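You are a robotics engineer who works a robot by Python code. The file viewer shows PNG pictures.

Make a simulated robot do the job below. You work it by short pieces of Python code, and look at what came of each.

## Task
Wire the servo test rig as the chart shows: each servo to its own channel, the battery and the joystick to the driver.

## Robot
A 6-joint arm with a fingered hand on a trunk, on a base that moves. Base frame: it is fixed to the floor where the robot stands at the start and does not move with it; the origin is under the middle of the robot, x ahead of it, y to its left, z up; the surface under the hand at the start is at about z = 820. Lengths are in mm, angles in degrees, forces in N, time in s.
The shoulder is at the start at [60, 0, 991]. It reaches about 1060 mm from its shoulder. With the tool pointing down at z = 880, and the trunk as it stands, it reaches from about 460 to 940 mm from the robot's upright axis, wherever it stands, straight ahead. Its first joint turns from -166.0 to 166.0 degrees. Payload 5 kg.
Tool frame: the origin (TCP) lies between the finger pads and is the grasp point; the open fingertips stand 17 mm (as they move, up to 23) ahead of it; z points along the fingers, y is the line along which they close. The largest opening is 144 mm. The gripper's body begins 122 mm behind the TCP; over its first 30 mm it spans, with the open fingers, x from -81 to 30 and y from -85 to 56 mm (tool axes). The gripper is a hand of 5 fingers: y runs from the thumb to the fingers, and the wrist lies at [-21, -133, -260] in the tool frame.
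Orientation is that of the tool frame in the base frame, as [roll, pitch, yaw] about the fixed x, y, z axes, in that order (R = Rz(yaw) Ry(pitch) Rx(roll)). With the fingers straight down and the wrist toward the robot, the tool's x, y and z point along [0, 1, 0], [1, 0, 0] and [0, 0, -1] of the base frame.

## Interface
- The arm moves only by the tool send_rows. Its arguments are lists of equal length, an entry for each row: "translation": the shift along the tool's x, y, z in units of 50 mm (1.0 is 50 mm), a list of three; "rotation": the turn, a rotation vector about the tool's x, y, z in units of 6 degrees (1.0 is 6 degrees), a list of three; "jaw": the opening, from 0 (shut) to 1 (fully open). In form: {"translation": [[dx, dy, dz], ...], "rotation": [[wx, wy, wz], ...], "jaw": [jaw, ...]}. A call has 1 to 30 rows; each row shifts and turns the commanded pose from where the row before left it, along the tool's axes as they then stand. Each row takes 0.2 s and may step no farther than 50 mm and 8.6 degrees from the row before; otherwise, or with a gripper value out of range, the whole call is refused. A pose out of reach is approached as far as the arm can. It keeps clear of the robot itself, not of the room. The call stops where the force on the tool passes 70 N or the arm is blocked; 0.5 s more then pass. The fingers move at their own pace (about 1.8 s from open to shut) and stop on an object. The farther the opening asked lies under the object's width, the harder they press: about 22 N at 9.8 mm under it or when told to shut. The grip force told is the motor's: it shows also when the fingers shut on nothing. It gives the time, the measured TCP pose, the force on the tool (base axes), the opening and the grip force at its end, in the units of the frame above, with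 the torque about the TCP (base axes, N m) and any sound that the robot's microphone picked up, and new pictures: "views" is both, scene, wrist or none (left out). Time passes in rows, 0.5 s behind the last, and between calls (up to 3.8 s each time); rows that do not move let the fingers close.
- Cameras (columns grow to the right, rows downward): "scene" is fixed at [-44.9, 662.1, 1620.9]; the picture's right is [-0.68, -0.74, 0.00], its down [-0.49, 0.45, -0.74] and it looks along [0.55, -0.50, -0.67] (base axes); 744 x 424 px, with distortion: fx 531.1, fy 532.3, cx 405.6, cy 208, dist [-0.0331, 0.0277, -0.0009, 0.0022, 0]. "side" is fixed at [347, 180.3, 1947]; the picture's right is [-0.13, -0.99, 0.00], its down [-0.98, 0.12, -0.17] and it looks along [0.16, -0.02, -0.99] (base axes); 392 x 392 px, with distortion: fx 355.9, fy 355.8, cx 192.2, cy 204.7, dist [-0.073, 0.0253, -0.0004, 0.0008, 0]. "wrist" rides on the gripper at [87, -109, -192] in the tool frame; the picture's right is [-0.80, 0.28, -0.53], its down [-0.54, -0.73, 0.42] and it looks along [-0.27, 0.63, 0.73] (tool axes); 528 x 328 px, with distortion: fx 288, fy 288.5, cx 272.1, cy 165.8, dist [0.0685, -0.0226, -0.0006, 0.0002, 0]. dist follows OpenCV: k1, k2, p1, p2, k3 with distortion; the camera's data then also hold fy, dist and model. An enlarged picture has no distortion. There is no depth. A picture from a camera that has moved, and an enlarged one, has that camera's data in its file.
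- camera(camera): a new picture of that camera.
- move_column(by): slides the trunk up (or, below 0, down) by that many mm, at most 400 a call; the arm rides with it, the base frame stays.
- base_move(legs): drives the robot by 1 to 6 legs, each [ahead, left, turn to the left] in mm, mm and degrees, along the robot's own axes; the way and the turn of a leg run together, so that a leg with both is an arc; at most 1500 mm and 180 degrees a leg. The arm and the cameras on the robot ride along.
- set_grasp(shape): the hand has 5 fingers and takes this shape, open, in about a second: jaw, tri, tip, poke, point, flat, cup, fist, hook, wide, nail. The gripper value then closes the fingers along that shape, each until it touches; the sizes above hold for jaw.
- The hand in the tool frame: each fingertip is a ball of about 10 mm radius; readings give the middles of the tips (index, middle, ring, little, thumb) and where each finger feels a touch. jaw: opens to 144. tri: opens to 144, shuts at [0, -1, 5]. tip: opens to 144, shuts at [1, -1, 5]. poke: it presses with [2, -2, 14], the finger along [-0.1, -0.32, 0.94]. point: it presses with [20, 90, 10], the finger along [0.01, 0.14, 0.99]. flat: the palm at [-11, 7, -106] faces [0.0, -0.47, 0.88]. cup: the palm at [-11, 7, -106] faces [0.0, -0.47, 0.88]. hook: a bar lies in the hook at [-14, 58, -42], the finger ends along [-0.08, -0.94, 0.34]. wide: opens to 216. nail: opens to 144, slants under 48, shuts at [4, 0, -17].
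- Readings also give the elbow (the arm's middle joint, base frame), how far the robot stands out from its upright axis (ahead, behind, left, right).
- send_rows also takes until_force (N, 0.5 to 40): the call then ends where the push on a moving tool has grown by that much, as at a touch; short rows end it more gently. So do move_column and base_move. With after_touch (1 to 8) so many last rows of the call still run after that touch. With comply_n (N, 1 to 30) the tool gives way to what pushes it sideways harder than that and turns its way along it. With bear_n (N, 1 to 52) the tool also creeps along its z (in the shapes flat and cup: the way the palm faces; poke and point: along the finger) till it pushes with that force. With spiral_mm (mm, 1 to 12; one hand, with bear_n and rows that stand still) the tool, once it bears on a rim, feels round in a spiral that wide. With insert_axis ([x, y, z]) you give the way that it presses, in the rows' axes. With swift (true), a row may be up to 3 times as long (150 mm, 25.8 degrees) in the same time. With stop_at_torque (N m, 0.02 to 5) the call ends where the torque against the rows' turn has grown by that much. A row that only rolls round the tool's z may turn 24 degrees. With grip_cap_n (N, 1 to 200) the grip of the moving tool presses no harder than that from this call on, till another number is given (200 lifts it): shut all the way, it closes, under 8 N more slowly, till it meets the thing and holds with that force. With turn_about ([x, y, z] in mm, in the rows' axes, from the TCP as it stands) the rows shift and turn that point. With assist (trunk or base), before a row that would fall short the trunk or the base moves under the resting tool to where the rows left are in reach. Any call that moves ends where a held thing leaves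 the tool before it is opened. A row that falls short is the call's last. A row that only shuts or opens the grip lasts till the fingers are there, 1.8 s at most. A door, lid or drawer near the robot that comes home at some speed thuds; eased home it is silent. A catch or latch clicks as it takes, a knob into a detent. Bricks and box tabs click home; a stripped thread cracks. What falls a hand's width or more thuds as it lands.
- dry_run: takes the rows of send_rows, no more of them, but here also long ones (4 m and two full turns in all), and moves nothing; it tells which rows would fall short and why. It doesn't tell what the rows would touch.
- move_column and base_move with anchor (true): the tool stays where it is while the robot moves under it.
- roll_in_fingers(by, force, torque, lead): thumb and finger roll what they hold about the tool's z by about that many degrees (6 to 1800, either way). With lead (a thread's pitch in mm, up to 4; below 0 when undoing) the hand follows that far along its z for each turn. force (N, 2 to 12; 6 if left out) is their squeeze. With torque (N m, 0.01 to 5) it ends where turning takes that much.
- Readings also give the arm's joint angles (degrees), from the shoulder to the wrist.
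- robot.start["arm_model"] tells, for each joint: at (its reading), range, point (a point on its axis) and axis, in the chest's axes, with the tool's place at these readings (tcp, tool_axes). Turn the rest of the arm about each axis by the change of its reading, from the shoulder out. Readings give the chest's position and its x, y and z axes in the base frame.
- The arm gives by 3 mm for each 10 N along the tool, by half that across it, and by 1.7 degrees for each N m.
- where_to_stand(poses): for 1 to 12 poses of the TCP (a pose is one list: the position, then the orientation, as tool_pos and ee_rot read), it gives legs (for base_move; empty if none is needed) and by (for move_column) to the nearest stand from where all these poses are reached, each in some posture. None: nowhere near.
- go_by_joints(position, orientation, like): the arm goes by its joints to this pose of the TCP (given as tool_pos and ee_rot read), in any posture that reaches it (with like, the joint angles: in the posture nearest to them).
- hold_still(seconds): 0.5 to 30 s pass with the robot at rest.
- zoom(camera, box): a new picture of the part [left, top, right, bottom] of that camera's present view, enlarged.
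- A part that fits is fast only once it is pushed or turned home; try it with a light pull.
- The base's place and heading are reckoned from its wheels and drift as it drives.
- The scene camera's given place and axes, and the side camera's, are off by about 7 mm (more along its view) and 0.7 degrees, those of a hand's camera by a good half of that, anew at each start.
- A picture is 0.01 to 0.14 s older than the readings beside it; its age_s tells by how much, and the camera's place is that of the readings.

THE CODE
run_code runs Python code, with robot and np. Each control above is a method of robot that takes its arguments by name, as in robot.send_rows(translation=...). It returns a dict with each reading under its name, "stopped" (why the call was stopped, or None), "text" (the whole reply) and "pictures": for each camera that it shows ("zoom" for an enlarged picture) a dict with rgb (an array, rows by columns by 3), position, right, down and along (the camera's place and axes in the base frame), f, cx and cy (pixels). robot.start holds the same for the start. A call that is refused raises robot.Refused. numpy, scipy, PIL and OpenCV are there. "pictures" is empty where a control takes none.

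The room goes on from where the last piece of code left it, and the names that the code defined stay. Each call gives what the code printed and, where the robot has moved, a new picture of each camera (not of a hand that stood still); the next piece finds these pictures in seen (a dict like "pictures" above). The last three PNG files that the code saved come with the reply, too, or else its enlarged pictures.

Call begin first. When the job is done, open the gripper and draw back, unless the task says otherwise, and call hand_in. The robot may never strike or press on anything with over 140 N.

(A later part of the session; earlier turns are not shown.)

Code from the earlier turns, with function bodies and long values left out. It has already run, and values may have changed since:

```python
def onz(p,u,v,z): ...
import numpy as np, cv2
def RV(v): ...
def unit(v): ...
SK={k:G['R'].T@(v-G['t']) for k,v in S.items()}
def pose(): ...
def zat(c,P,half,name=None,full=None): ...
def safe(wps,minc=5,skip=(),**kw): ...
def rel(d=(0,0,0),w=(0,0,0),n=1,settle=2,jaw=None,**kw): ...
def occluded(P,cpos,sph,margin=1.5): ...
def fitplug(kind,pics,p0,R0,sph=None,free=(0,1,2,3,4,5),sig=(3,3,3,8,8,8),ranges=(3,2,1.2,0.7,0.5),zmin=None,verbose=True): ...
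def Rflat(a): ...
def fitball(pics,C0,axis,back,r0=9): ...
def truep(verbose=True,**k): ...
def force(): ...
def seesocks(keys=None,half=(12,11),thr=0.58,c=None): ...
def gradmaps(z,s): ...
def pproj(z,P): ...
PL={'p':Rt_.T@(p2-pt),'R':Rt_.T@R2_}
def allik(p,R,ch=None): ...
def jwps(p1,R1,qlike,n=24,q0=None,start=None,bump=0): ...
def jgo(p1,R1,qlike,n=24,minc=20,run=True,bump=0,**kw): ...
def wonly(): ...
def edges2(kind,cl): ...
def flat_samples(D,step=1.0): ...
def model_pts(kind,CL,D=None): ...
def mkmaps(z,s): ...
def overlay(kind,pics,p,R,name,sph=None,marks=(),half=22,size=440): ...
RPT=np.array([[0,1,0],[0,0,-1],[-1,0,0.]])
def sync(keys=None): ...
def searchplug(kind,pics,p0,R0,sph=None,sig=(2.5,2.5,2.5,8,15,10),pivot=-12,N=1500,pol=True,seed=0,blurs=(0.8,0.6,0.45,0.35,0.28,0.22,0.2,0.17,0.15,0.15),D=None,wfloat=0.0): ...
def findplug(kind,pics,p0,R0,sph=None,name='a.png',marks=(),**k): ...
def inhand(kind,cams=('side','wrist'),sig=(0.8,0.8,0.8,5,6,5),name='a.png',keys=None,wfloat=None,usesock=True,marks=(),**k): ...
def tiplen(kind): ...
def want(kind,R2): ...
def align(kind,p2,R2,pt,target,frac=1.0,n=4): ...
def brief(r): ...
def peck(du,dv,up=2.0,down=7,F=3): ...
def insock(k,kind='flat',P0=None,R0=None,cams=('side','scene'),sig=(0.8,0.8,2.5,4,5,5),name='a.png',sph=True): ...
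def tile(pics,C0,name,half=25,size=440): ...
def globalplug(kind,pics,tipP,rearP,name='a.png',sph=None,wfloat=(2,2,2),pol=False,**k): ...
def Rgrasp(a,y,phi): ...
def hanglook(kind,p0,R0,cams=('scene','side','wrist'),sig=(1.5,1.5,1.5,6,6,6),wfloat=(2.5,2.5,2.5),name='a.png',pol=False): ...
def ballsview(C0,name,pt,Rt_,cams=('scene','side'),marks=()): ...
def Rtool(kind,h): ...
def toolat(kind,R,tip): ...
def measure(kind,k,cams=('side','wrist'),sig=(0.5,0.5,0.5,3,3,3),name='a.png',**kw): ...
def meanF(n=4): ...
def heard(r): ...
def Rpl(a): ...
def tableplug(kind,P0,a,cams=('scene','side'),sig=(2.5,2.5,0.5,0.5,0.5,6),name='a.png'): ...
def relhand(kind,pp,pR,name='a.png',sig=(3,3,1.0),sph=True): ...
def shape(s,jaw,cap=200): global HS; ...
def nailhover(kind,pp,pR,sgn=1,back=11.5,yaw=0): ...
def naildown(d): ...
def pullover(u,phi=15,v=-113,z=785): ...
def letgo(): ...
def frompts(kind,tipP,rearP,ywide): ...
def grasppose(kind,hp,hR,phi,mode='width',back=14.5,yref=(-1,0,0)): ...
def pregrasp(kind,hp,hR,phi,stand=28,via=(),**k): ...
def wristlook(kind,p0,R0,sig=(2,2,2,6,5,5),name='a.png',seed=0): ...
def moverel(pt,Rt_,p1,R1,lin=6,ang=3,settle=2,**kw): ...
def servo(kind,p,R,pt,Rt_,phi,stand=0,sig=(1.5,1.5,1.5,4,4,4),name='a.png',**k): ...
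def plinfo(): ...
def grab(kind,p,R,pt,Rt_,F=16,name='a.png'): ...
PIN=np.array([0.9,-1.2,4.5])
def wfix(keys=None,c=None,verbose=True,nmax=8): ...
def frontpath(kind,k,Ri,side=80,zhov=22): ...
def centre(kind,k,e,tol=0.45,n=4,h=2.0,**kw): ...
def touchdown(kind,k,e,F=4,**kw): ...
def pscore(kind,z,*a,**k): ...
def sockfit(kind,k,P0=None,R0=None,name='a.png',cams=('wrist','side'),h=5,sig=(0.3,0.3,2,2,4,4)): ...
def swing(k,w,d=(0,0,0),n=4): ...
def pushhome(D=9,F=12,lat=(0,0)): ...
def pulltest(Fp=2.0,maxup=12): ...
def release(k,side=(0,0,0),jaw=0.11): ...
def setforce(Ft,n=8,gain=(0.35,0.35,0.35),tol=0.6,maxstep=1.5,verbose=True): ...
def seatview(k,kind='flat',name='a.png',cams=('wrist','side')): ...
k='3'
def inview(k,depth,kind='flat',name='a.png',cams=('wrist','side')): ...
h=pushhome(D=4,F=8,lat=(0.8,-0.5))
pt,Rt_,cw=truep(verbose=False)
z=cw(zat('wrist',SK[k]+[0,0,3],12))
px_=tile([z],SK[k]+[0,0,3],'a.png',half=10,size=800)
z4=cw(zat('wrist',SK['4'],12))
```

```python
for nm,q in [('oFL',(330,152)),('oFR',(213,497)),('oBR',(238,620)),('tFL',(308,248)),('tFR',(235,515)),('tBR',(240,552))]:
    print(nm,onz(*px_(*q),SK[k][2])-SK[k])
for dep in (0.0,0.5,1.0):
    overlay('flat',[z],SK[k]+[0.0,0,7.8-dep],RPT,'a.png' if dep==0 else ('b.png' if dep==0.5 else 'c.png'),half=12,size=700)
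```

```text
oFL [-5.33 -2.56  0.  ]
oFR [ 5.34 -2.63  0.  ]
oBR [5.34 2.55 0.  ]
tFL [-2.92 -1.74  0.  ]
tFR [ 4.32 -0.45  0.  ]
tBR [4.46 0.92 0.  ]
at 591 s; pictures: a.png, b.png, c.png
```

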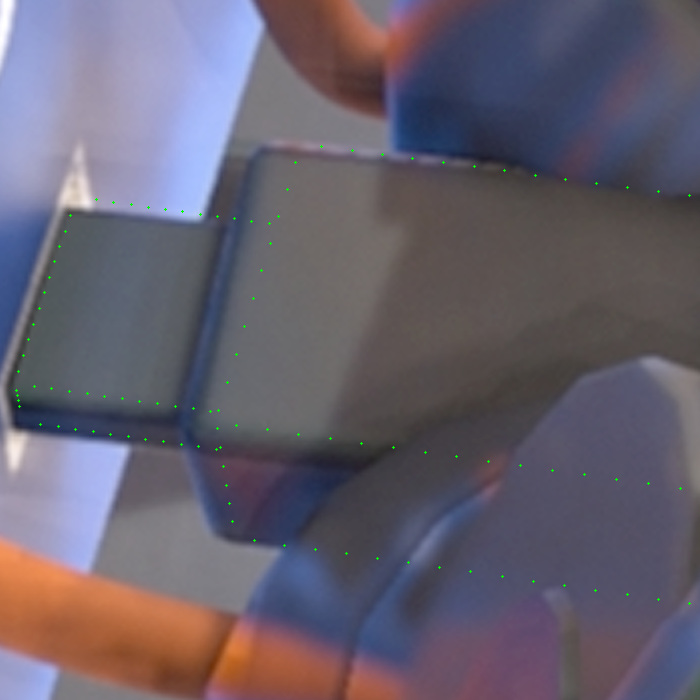

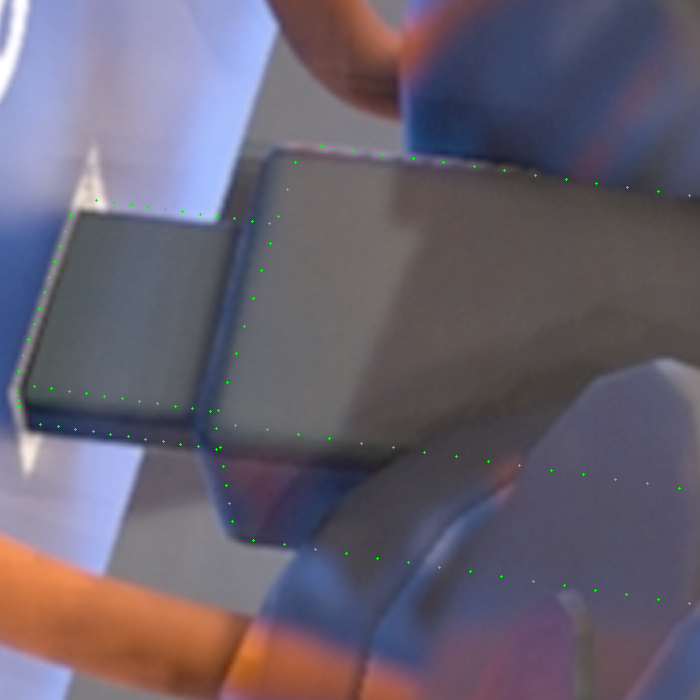

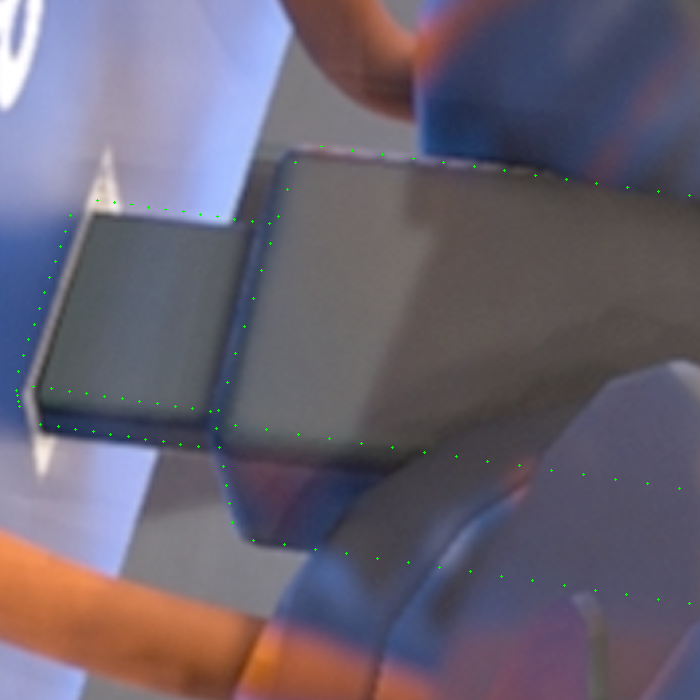

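```python
rel([0,0,4.5],n=3);print(meanF())
p,R,pt,e=measure('flat',k,sig=(0.6,0.6,0.6,5,3,3),name='a.png')
pt,Rt_,cw=truep(verbose=False);z=cw(zat('wrist',SK[k]+[0,0,8],14));overlay('flat',[z,zat('side',SK[k]+[0,0,25],14)],p,R,'b.png',half=16,size=640)
```

```text
[-2.06  1.06  1.23]
wfix ['5', '4', 'WRIST', 'D+', 'D-', 'B+'] of 7 [ 0.3  -1.12  0.51  0.03 -0.09  0.02]
true [146.1   -1.17 886.49] minus reading [-0.1   2.3  -0.62] [-0.19 -0.14 -0.14]
plug [144.36  -0.44 868.69] d [-1.1   0.41  0.02] hand off [-0.03 -0.08 -0.13] score 0.22 axis [ 0.09  0.09 -0.99] wide [0.99 0.11 0.1 ]
in tool [13.54 -0.04 11.51] axis [ 0.73 -0.19  0.66] phi 42.2 wide [-0.16 -0.98 -0.1 ] w 8.0 g 15.6
== tip [ 0.68  0.28 -1.47] skew [-5.03  5.23 -6.51]
at 593 s; pictures: scene, wrist, side, a.png, b.png
```

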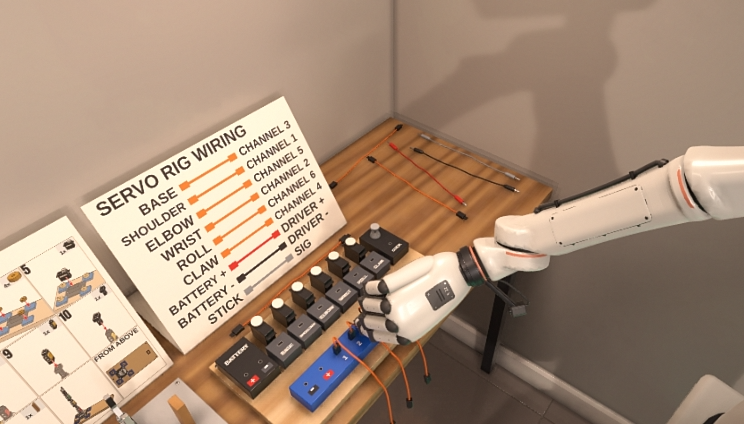

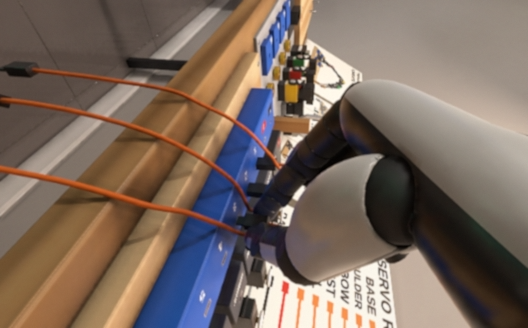

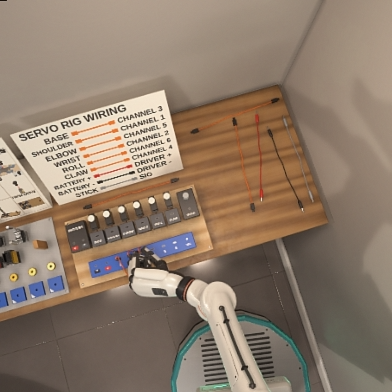

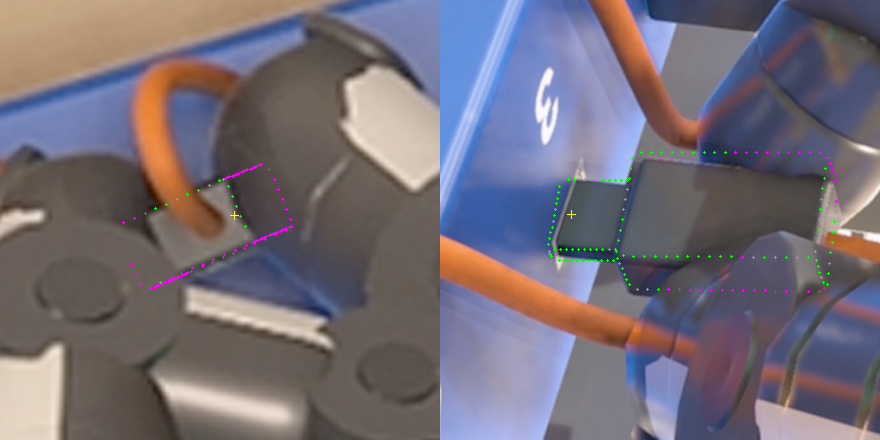

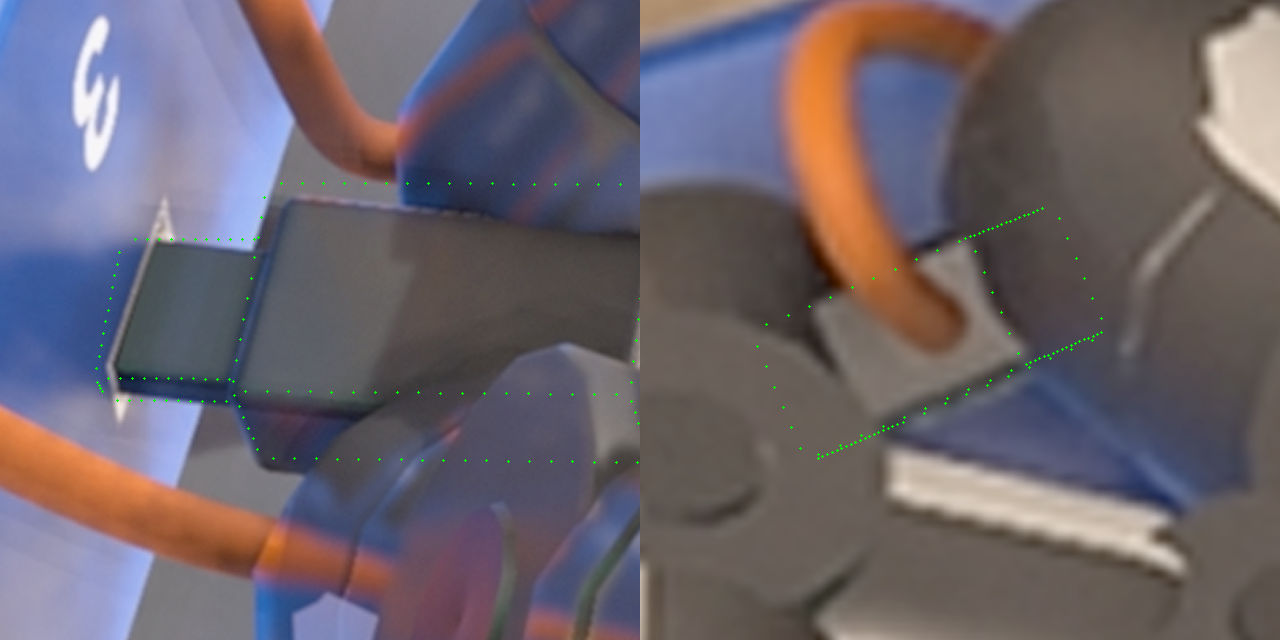

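```python
rel([-2.0,0.8,5],n=4);print(meanF())
PL.update(p=np.array([14.5,-1.1,10.6]),R=RV([0,0,0])@np.stack([unit([0.8,-0.11,0.6]),unit(np.cross(np.cross([0.8,-0.11,0.6],[-0.06,-1,-0.1]),[0.8,-0.11,0.6])),unit(np.cross([0.8,-0.11,0.6],[-0.06,-1,-0.1]))],1))
p,R,pt,e=measure('flat',k,sig=(0.6,0.6,0.6,5,3,3),name='a.png')
def big(p,R,k,kind='flat',name='b.png'):
    pt,Rt_,cw=truep(verbose=False);z=cw(zat('wrist',p-3*R[:,0],16));overlay(kind,[z,zat('side',p-10*R[:,0],16)],p,R,name,half=19,size=640,marks=[SK[k]])
big(p,R,k)
```

```text
[ 0.3   0.18 -0.08]
wfix ['5', '4', '3', 'WRIST', 'D+', 'D-', 'B+'] of 8 [-0.06 -0.11  1.07  0.03 -0.02 -0.  ]
true [145.23   0.43 890.71] minus reading [-0.48  0.78 -0.1 ] [-0.05 -0.18 -0.21]
plug [144.16   0.16 872.79] d [-0.54  0.14  0.07] hand off [-0.3  -0.28 -0.02] score 0.29 axis [ 0.03 -0.   -1.  ] wide [1.   0.06 0.03]
in tool [14.18 -0.9  10.91] axis [ 0.79 -0.12  0.6 ] phi 37.1 wide [-0.08 -0.99 -0.1 ] w 8.0 g 15.9
== tip [0.03 0.15 2.57] skew [ 0.1   1.63 -3.29]
at 595 s; pictures: scene, wrist, side, a.png, b.png
```

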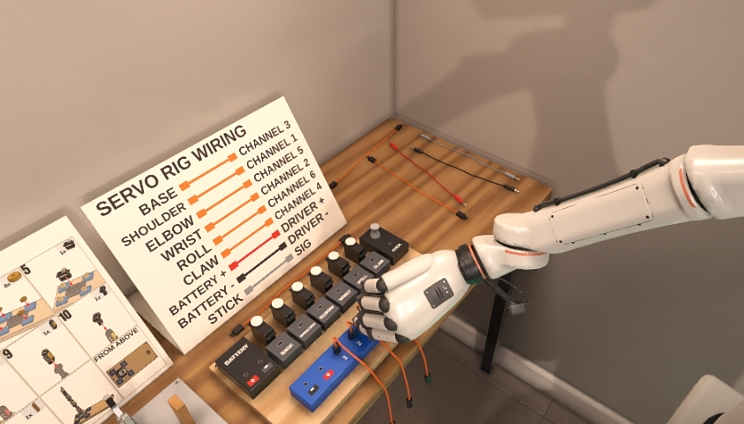

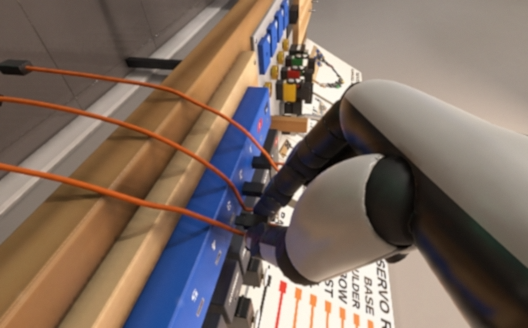

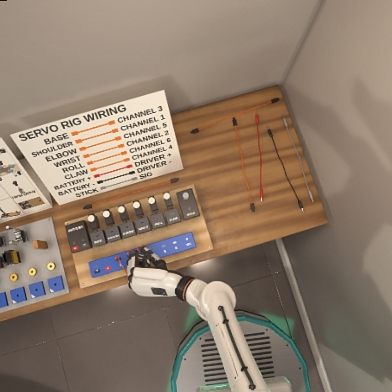

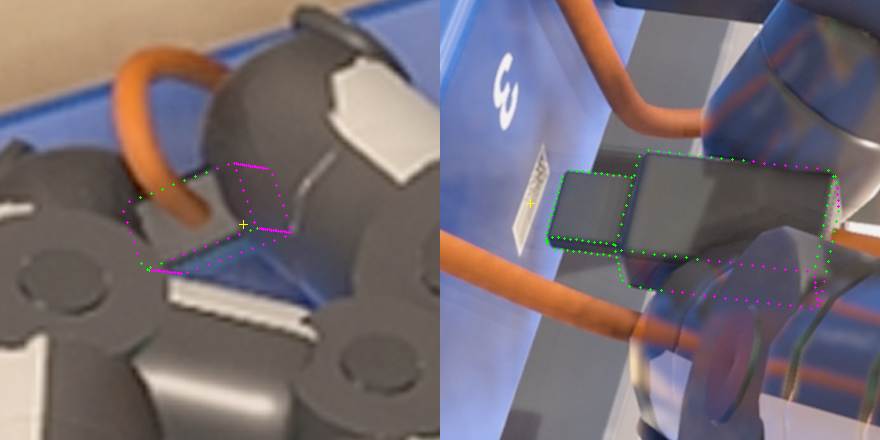

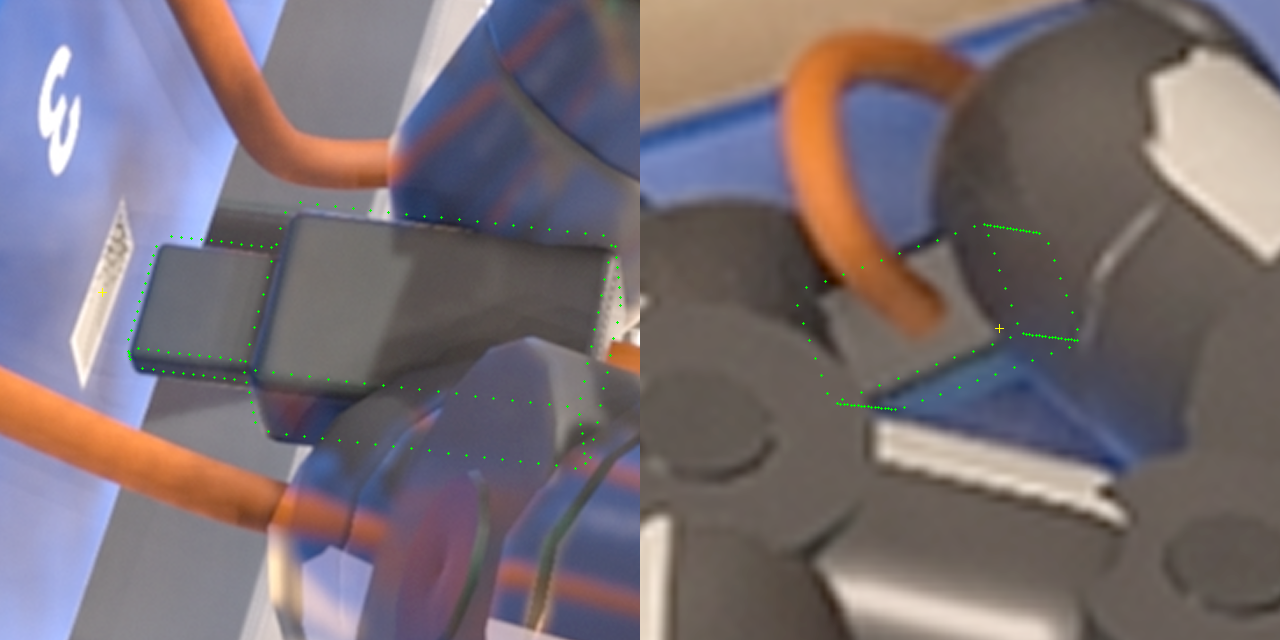

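```python
tip=p+7.8*R[:,0];dR=RV([0,1.6,-6.0])
pr,Rr=pose();d=(SK[k]+[-0.3,-0.2,2.4])+dR@(pt-tip)-pt
moverel(pr,Rr,pr+d,dR@Rr,lin=1,ang=1.5)
p,R,pt,e=measure('flat',k,sig=(0.4,0.4,0.4,3,2,2),wfloat=(0.05,0.05,0.05),name='a.png');big(p,R,k)
```

```text
wfix ['5', '4', '3', 'D+', 'WRIST', 'D-', 'BASE', 'B-', 'B+'] of 9 [-0.51  0.08  1.25  0.01 -0.15 -0.04]
true [145.5   -0.41 891.32] minus reading [-1.21  1.23 -0.79] [-0.11 -0.05 -0.17]
plug [143.76   0.37 873.39] d [-0.46  0.61 -0.07] hand off [-0.05 -0.03 -0.03] score 0.27 axis [-0.01  0.05 -1.  ] wide [ 1.   -0.05 -0.02]
in tool [13.88 -0.48 11.47] axis [ 0.76 -0.11  0.64] phi 40.2 wide [-0.07 -0.99 -0.09] w 8.0 g 15.9
== tip [-0.71  0.79  3.17] skew [-3.06 -0.9   2.96]
at 597 s; pictures: scene, wrist, side, a.png, b.png
```

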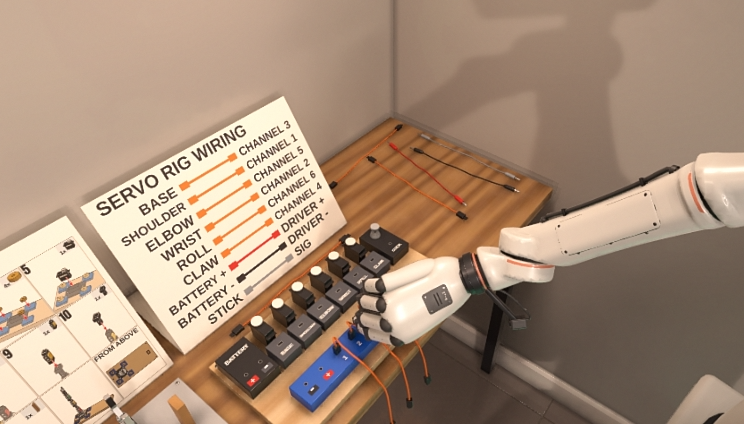

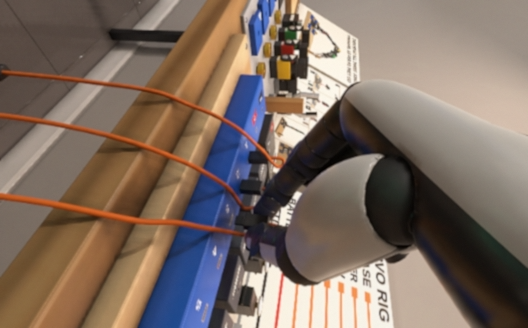

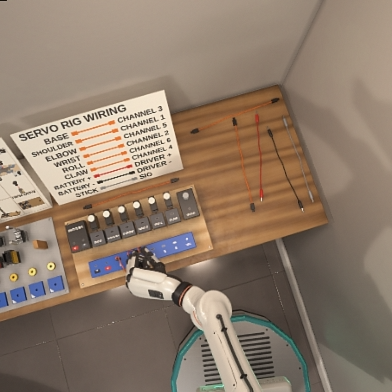

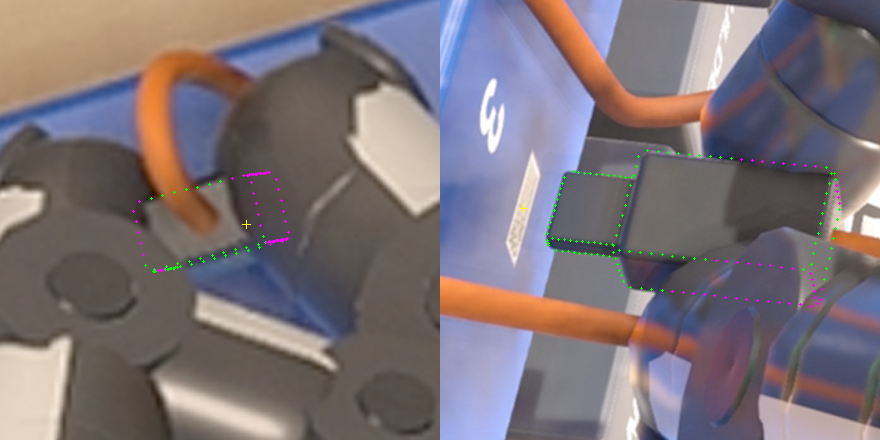

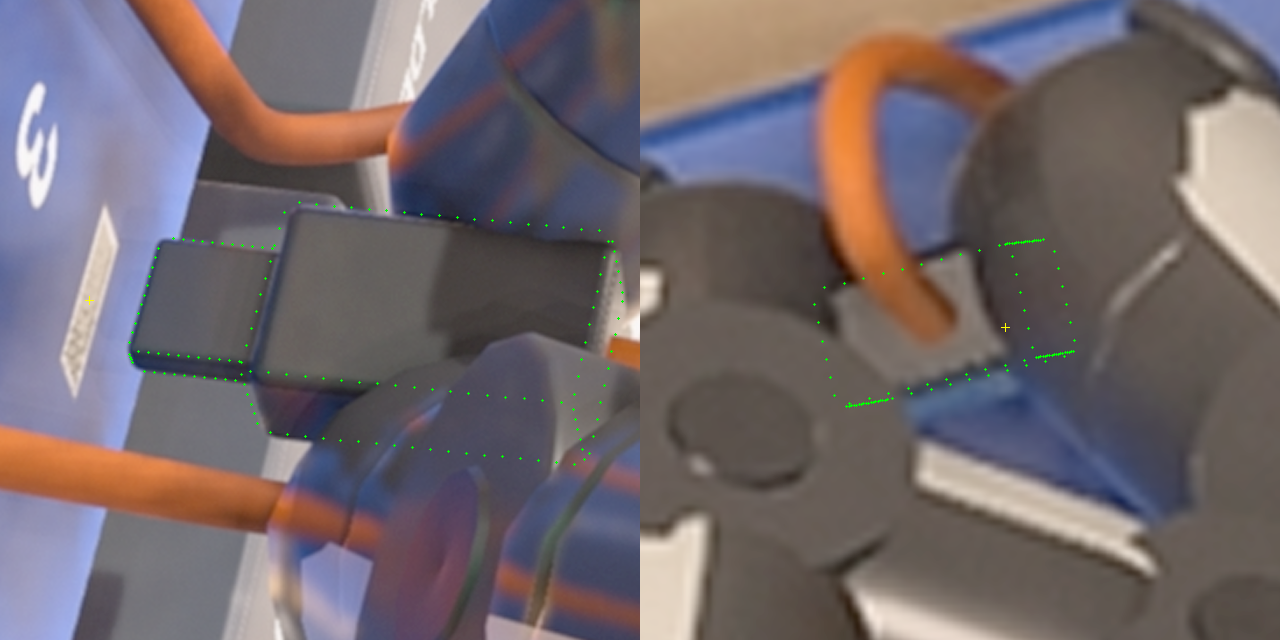

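```python
rel([0,0,-2.5],n=3);inview(k,-0.6,name='b.png')
h=pushhome(D=6,F=7,lat=(0,0));print(h,meanF())
inview(k,3.0)
```

```text
pinch rel socket [ 2.52  1.78 22.04] n 6
z 886.4 p [144.64  -0.67] F [ 0.1  -0.02  2.2 ] w 8.0 g 16.3 touch [[0.4, 5.5, 4.9], None, None, None, [0.2, -4.5, 4.2]] | stopped in row 12: the force on the tool changed by as much as was asked; the commanded pose now lies on the row's line, as far along as the tool got | []
[] [0.16 0.41 2.82]
pinch rel socket [ 1.59  1.24 20.84] n 6
at 602 s; pictures: scene, wrist, side, b.png, a.png
```

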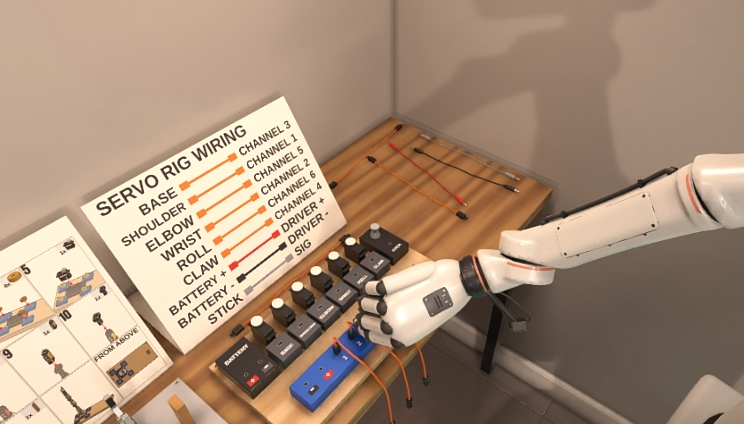

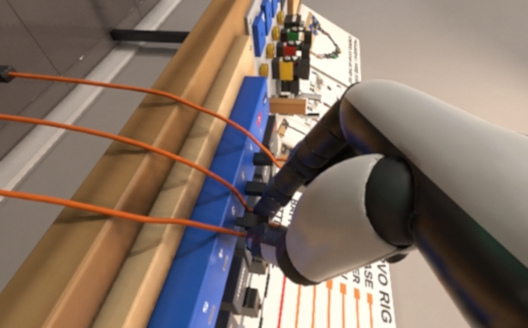

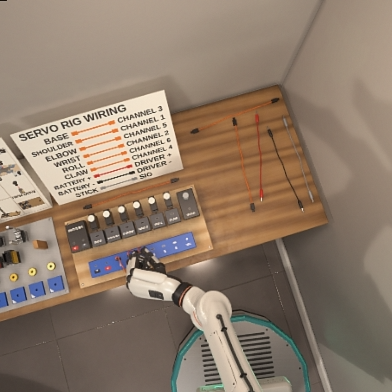

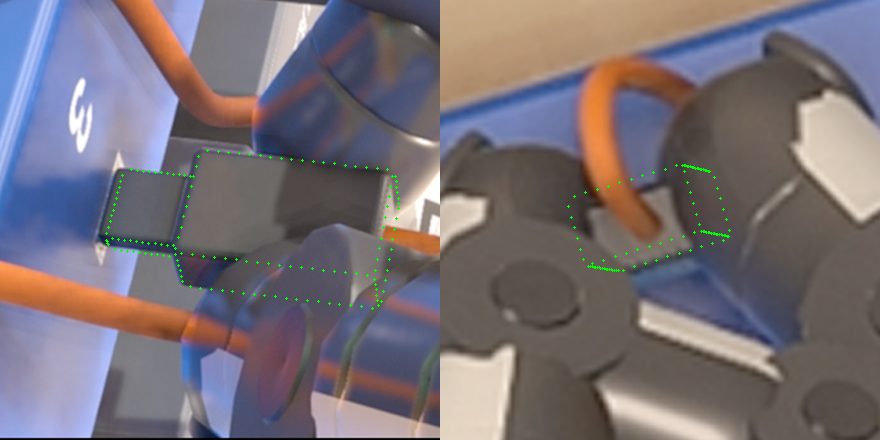

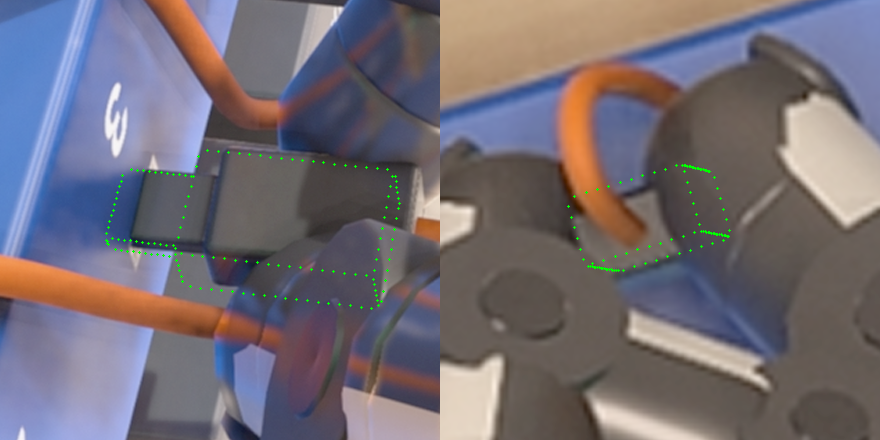

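```python
rel([0,0,3.0],n=2,settle=0);rel([0.0,1.7,0],settle=0);rel([0,0,-1.2],n=2);print(meanF())
inview(k,-0.8,name='b.png')
```

```text
[0.09 0.36 0.18]
pinch rel socket [ 2.43  3.29 21.68] n 6
at 605 s; pictures: scene, wrist, side, b.png
```

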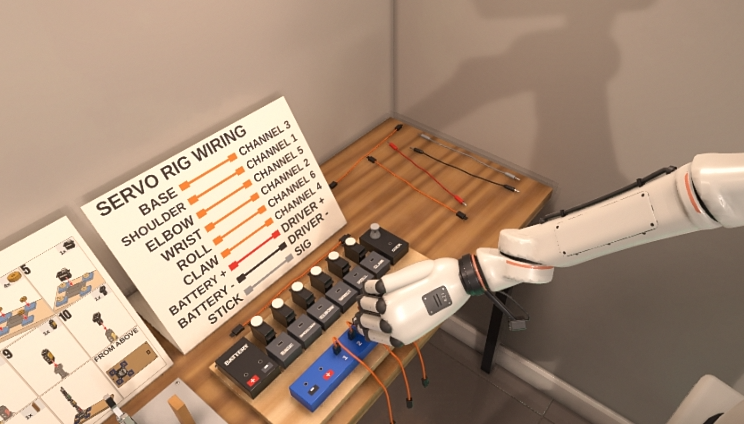

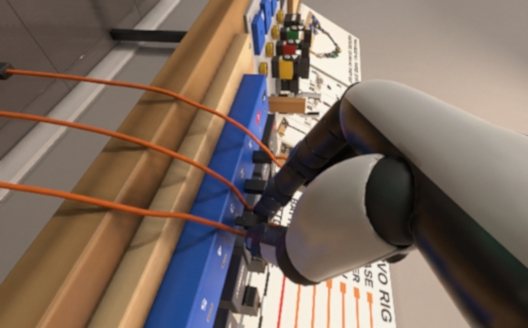

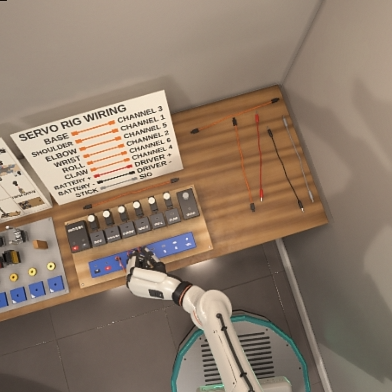

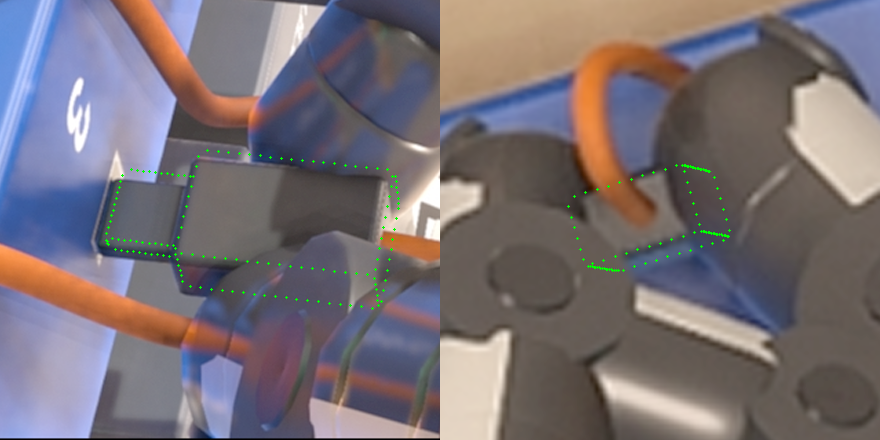

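```python
rel([-0.9,0,0]);inview(k,0,name='b.png')
h=pushhome(D=6,F=7,lat=(0,0.3));print(h,meanF())
inview(k,3.0)
```

```text
pinch rel socket [ 0.29  3.54 21.67] n 5
z 883.7 p [143.41  -0.77] F [ 0.1  -0.02  5.7 ] w 8.0 g 15.5 touch [[0.9, 7.1, 6.1], None, None, None, [-0.8, -4.9, 4.6]] | None | []
[] [-0.35  0.23  5.55]
pinch rel socket [ 0.55  3.56 18.12] n 6
at 610 s; pictures: scene, wrist, side, b.png, a.png
```

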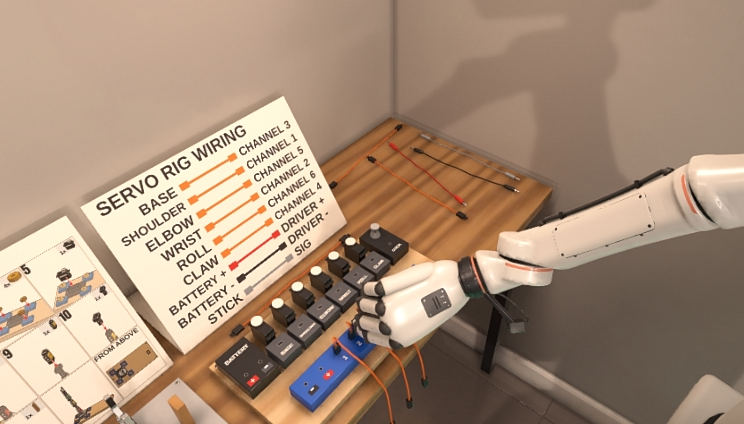

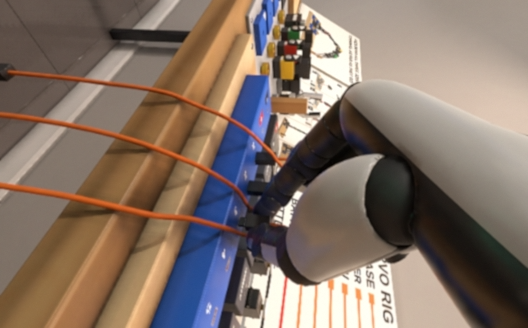

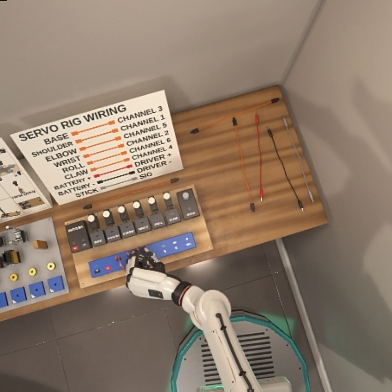

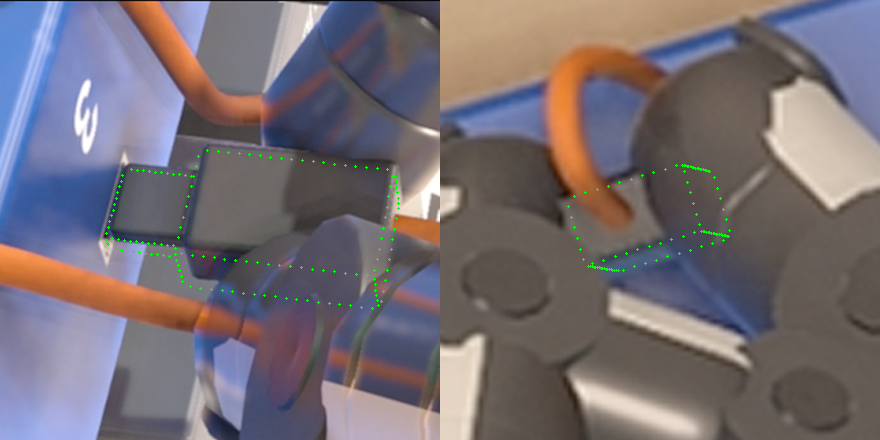

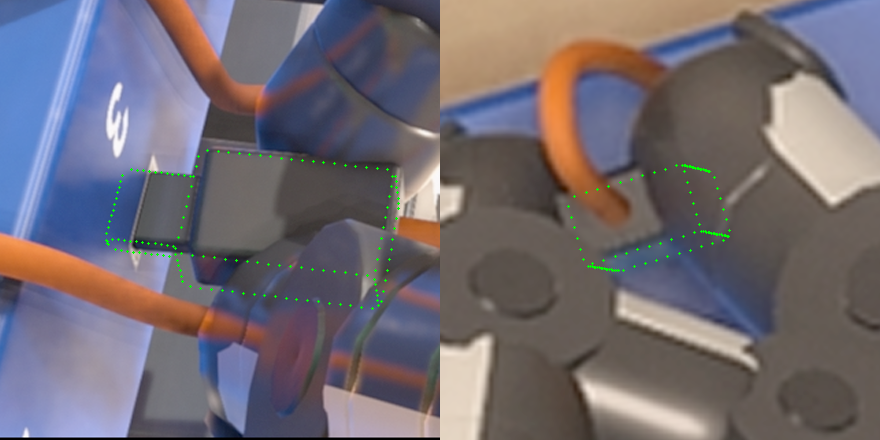

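```python
h=pushhome(D=4,F=7,lat=(1.2,-0.2));print(h,meanF())
inview(k,5.0)
```

```text
z 881.5 p [145.27   0.64] F [-2.75 -1.26  9.3 ] w 8.0 g 15.9 touch [[0.8, 7.1, 4.5], None, None, None, [-0.4, -4.8, 4.6]] | None | []
[] [-1.38  0.28  9.44]
pinch rel socket [ 1.27  4.52 15.6 ] n 5
at 614 s; pictures: scene, wrist, side, a.png
```

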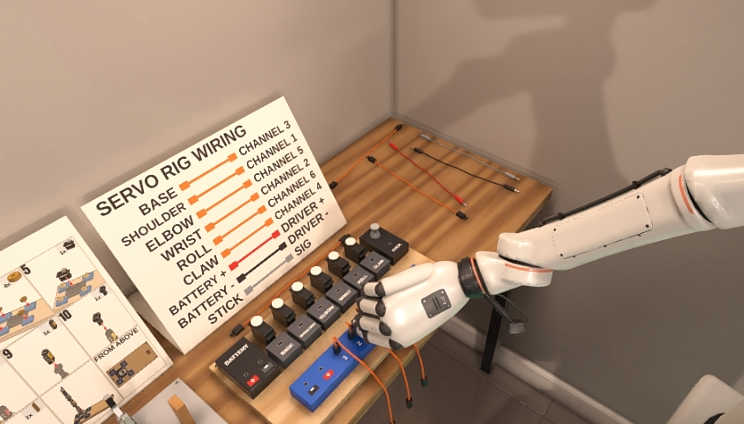

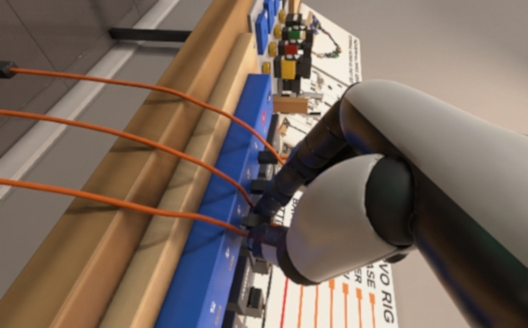

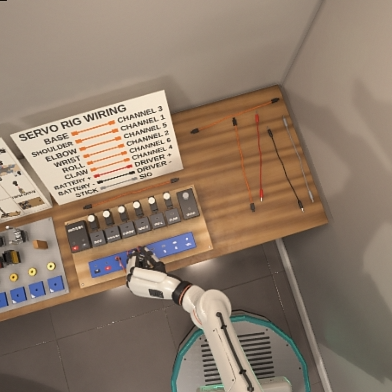

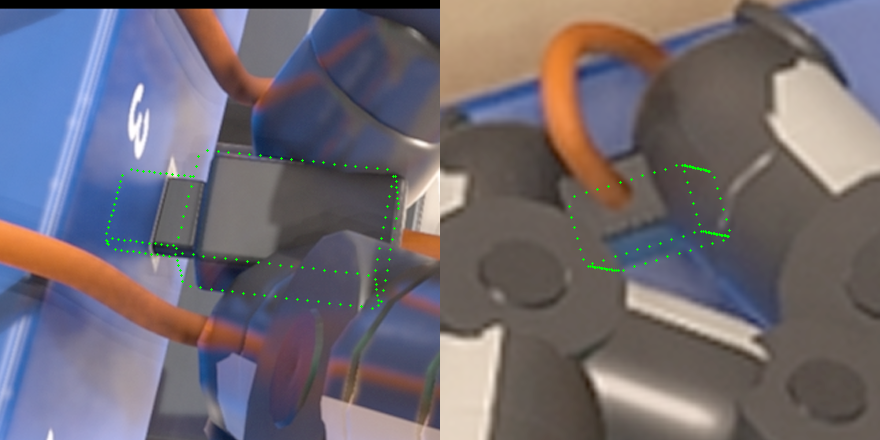

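```python
r=rel([0.3,-2.2,-1.0],n=4);print(heard(r),meanF())
inview(k,5.0,name='b.png')
h=pushhome(D=3,F=5,lat=(0.3,-0.8));print(h,meanF())
inview(k,7.0)
```

```text
[] [-2.48  1.28  9.6 ]
pinch rel socket [ 1.85  2.07 15.24] n 6
z 878.4 p [144.87  -2.33] F [-3.16  2.26  8.9 ] w 8.2 g 16.1 touch [[0.4, 7.7, 4.8], None, None, None, [-1.1, -5.2, 3.3]] | None | ['heard: snap']
['heard: snap'] [-3.18  1.88  7.64]
pinch rel socket [ 2.39  1.63 11.68] n 5
at 619 s; pictures: scene, wrist, side, b.png, a.png
```

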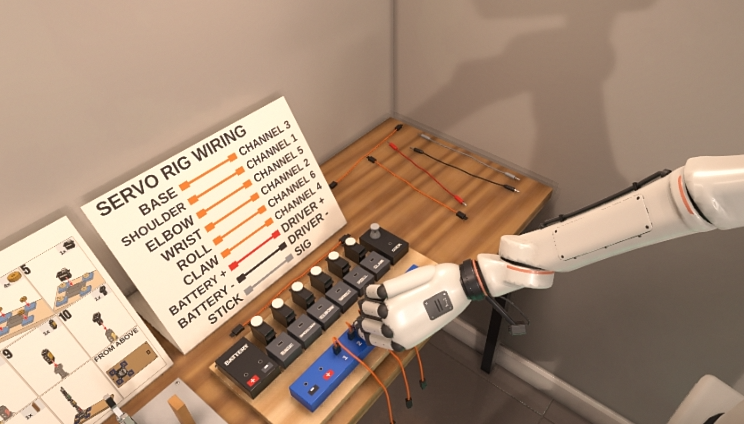

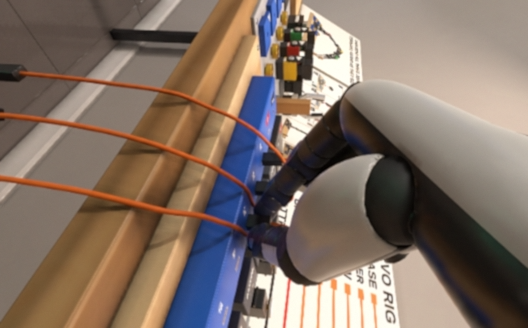

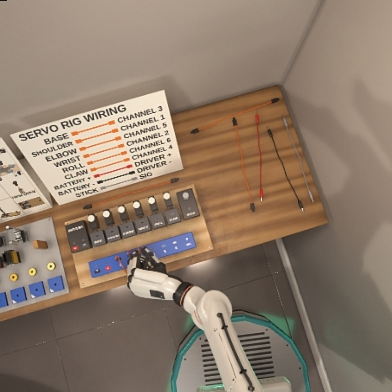

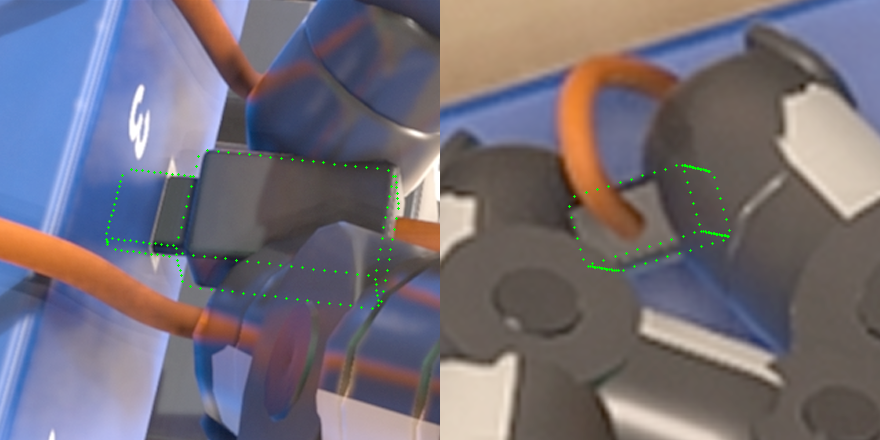

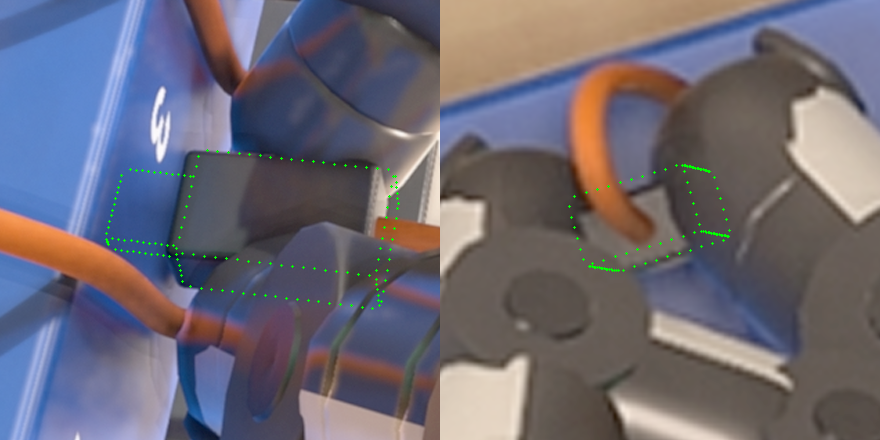

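```python
setforce([0,0,10],n=6)
seatview(k,name='b.png')
setforce([0,0,0]);setforce([0,0,-3.5],maxstep=0.9)
seatview(k)
```

```text
setforce [0, 0, 10] [[-2.9, 2.1, 7.8], [-1.7, 1.9, 10.0], [-0.5, 1.3, 10.0], [-1.0, 0.2, 9.8], [0.3, -0.2, 10.0]] []
setforce [0, 0, 0] [[0.2, 0.1, 10.2], [0.8, 0.3, 8.5], [-0.6, 1.4, 6.4], [-0.2, 0.6, 4.6], [-0.8, -0.2, 2.8], [-0.4, 0.2, 1.1], [0.6, -0.5, 0.2], [1.0, -0.8, 0.2]] []
setforce [0, 0, -3.5] [[0.3, -0.2, -2.1], [-0.6, -0.0, -2.8], [-0.5, -0.2, -3.3]] []
at 638 s; pictures: scene, wrist, side, b.png, a.png
```

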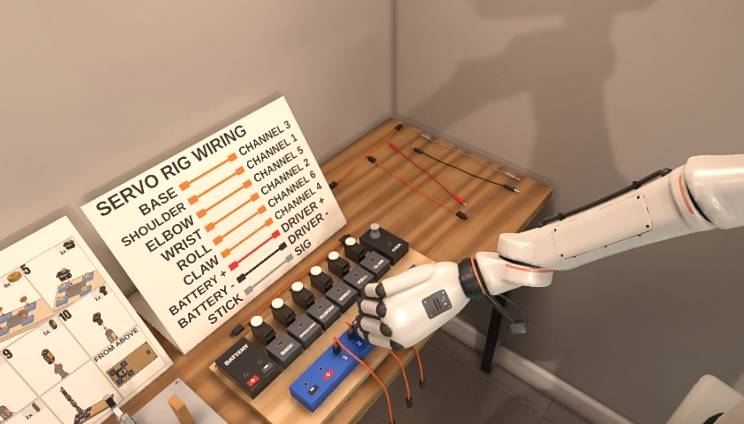

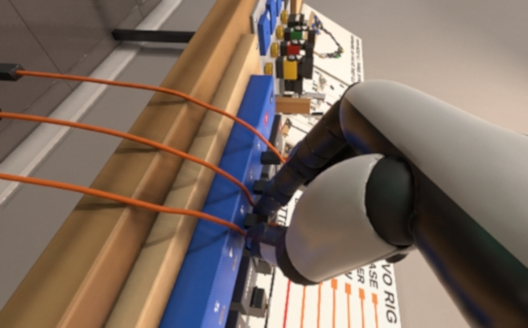

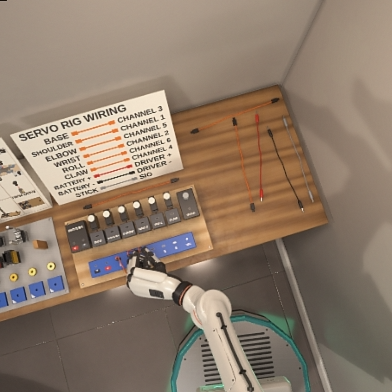

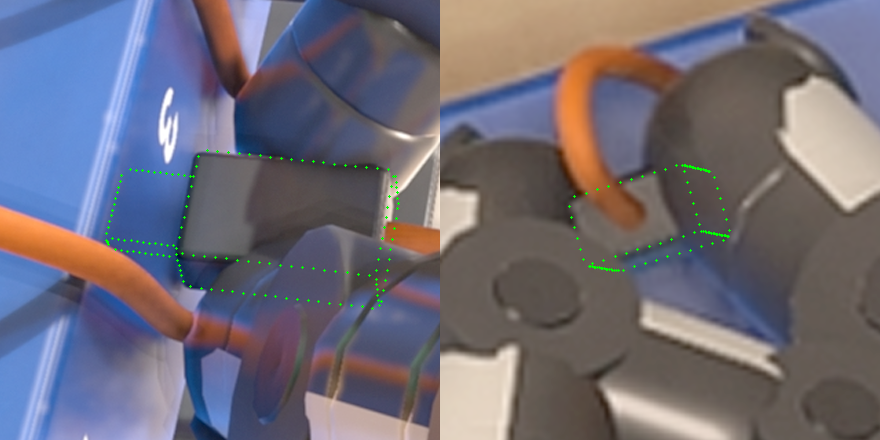

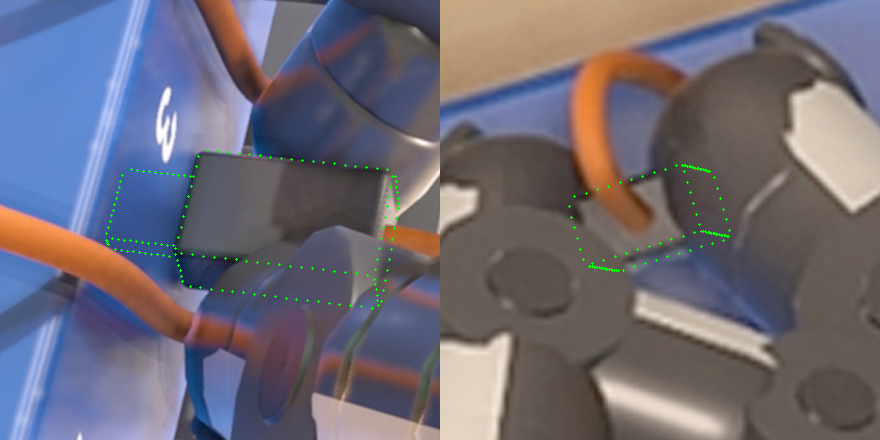

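```python
setforce([0,0,3],n=4,maxstep=2)
r=release(k,side=(2,0,0))
if not r['stopped']:
    r=safe([(pose()[0]+[30,-30,50],pose()[1])])
seatview(k,cams=('scene','side','wrist'),name='a.png')
zat('scene',[170,-30,840],130,'b.png')
```

```text
setforce [0, 0, 3] [[-0.7, -0.2, -2.9], [0.9, 1.2, 1.0], [-0.7, -0.5, 2.3], [0.3, 0.3, 2.6]] []
z 899.3 p [148.47 -19.89] F [ 0.58  0.41 -0.3 ] w 16.5 g 0.1 touch None | None | []
z 957.4 p [147.88 -34.6 ] F [0.18 0.48 0.9 ] w 16.6 g 0.0 touch None | None | []
check: worst (96.9, 'driver', 'h8', [158.0, -45.0, 974.0]) maxjstep 4.9 ikerr 0.0 qend [-12. -10.   0. 131. -77. -45.  20.] min|J6| 42.0
t 650.2 p [ 178.28  -64.54 1007.11] x [-0.11 -0.6  -0.79] z [-0.06  0.8  -0.59] F [-0.18  0.74 -0.3 ] w 16.6 g 0.0 q [-11.5, -9.8, 0.0, 131.5, -77.4, -45.0, 20.0]
at 650 s; pictures: scene, wrist, side, a.png, b.png
```

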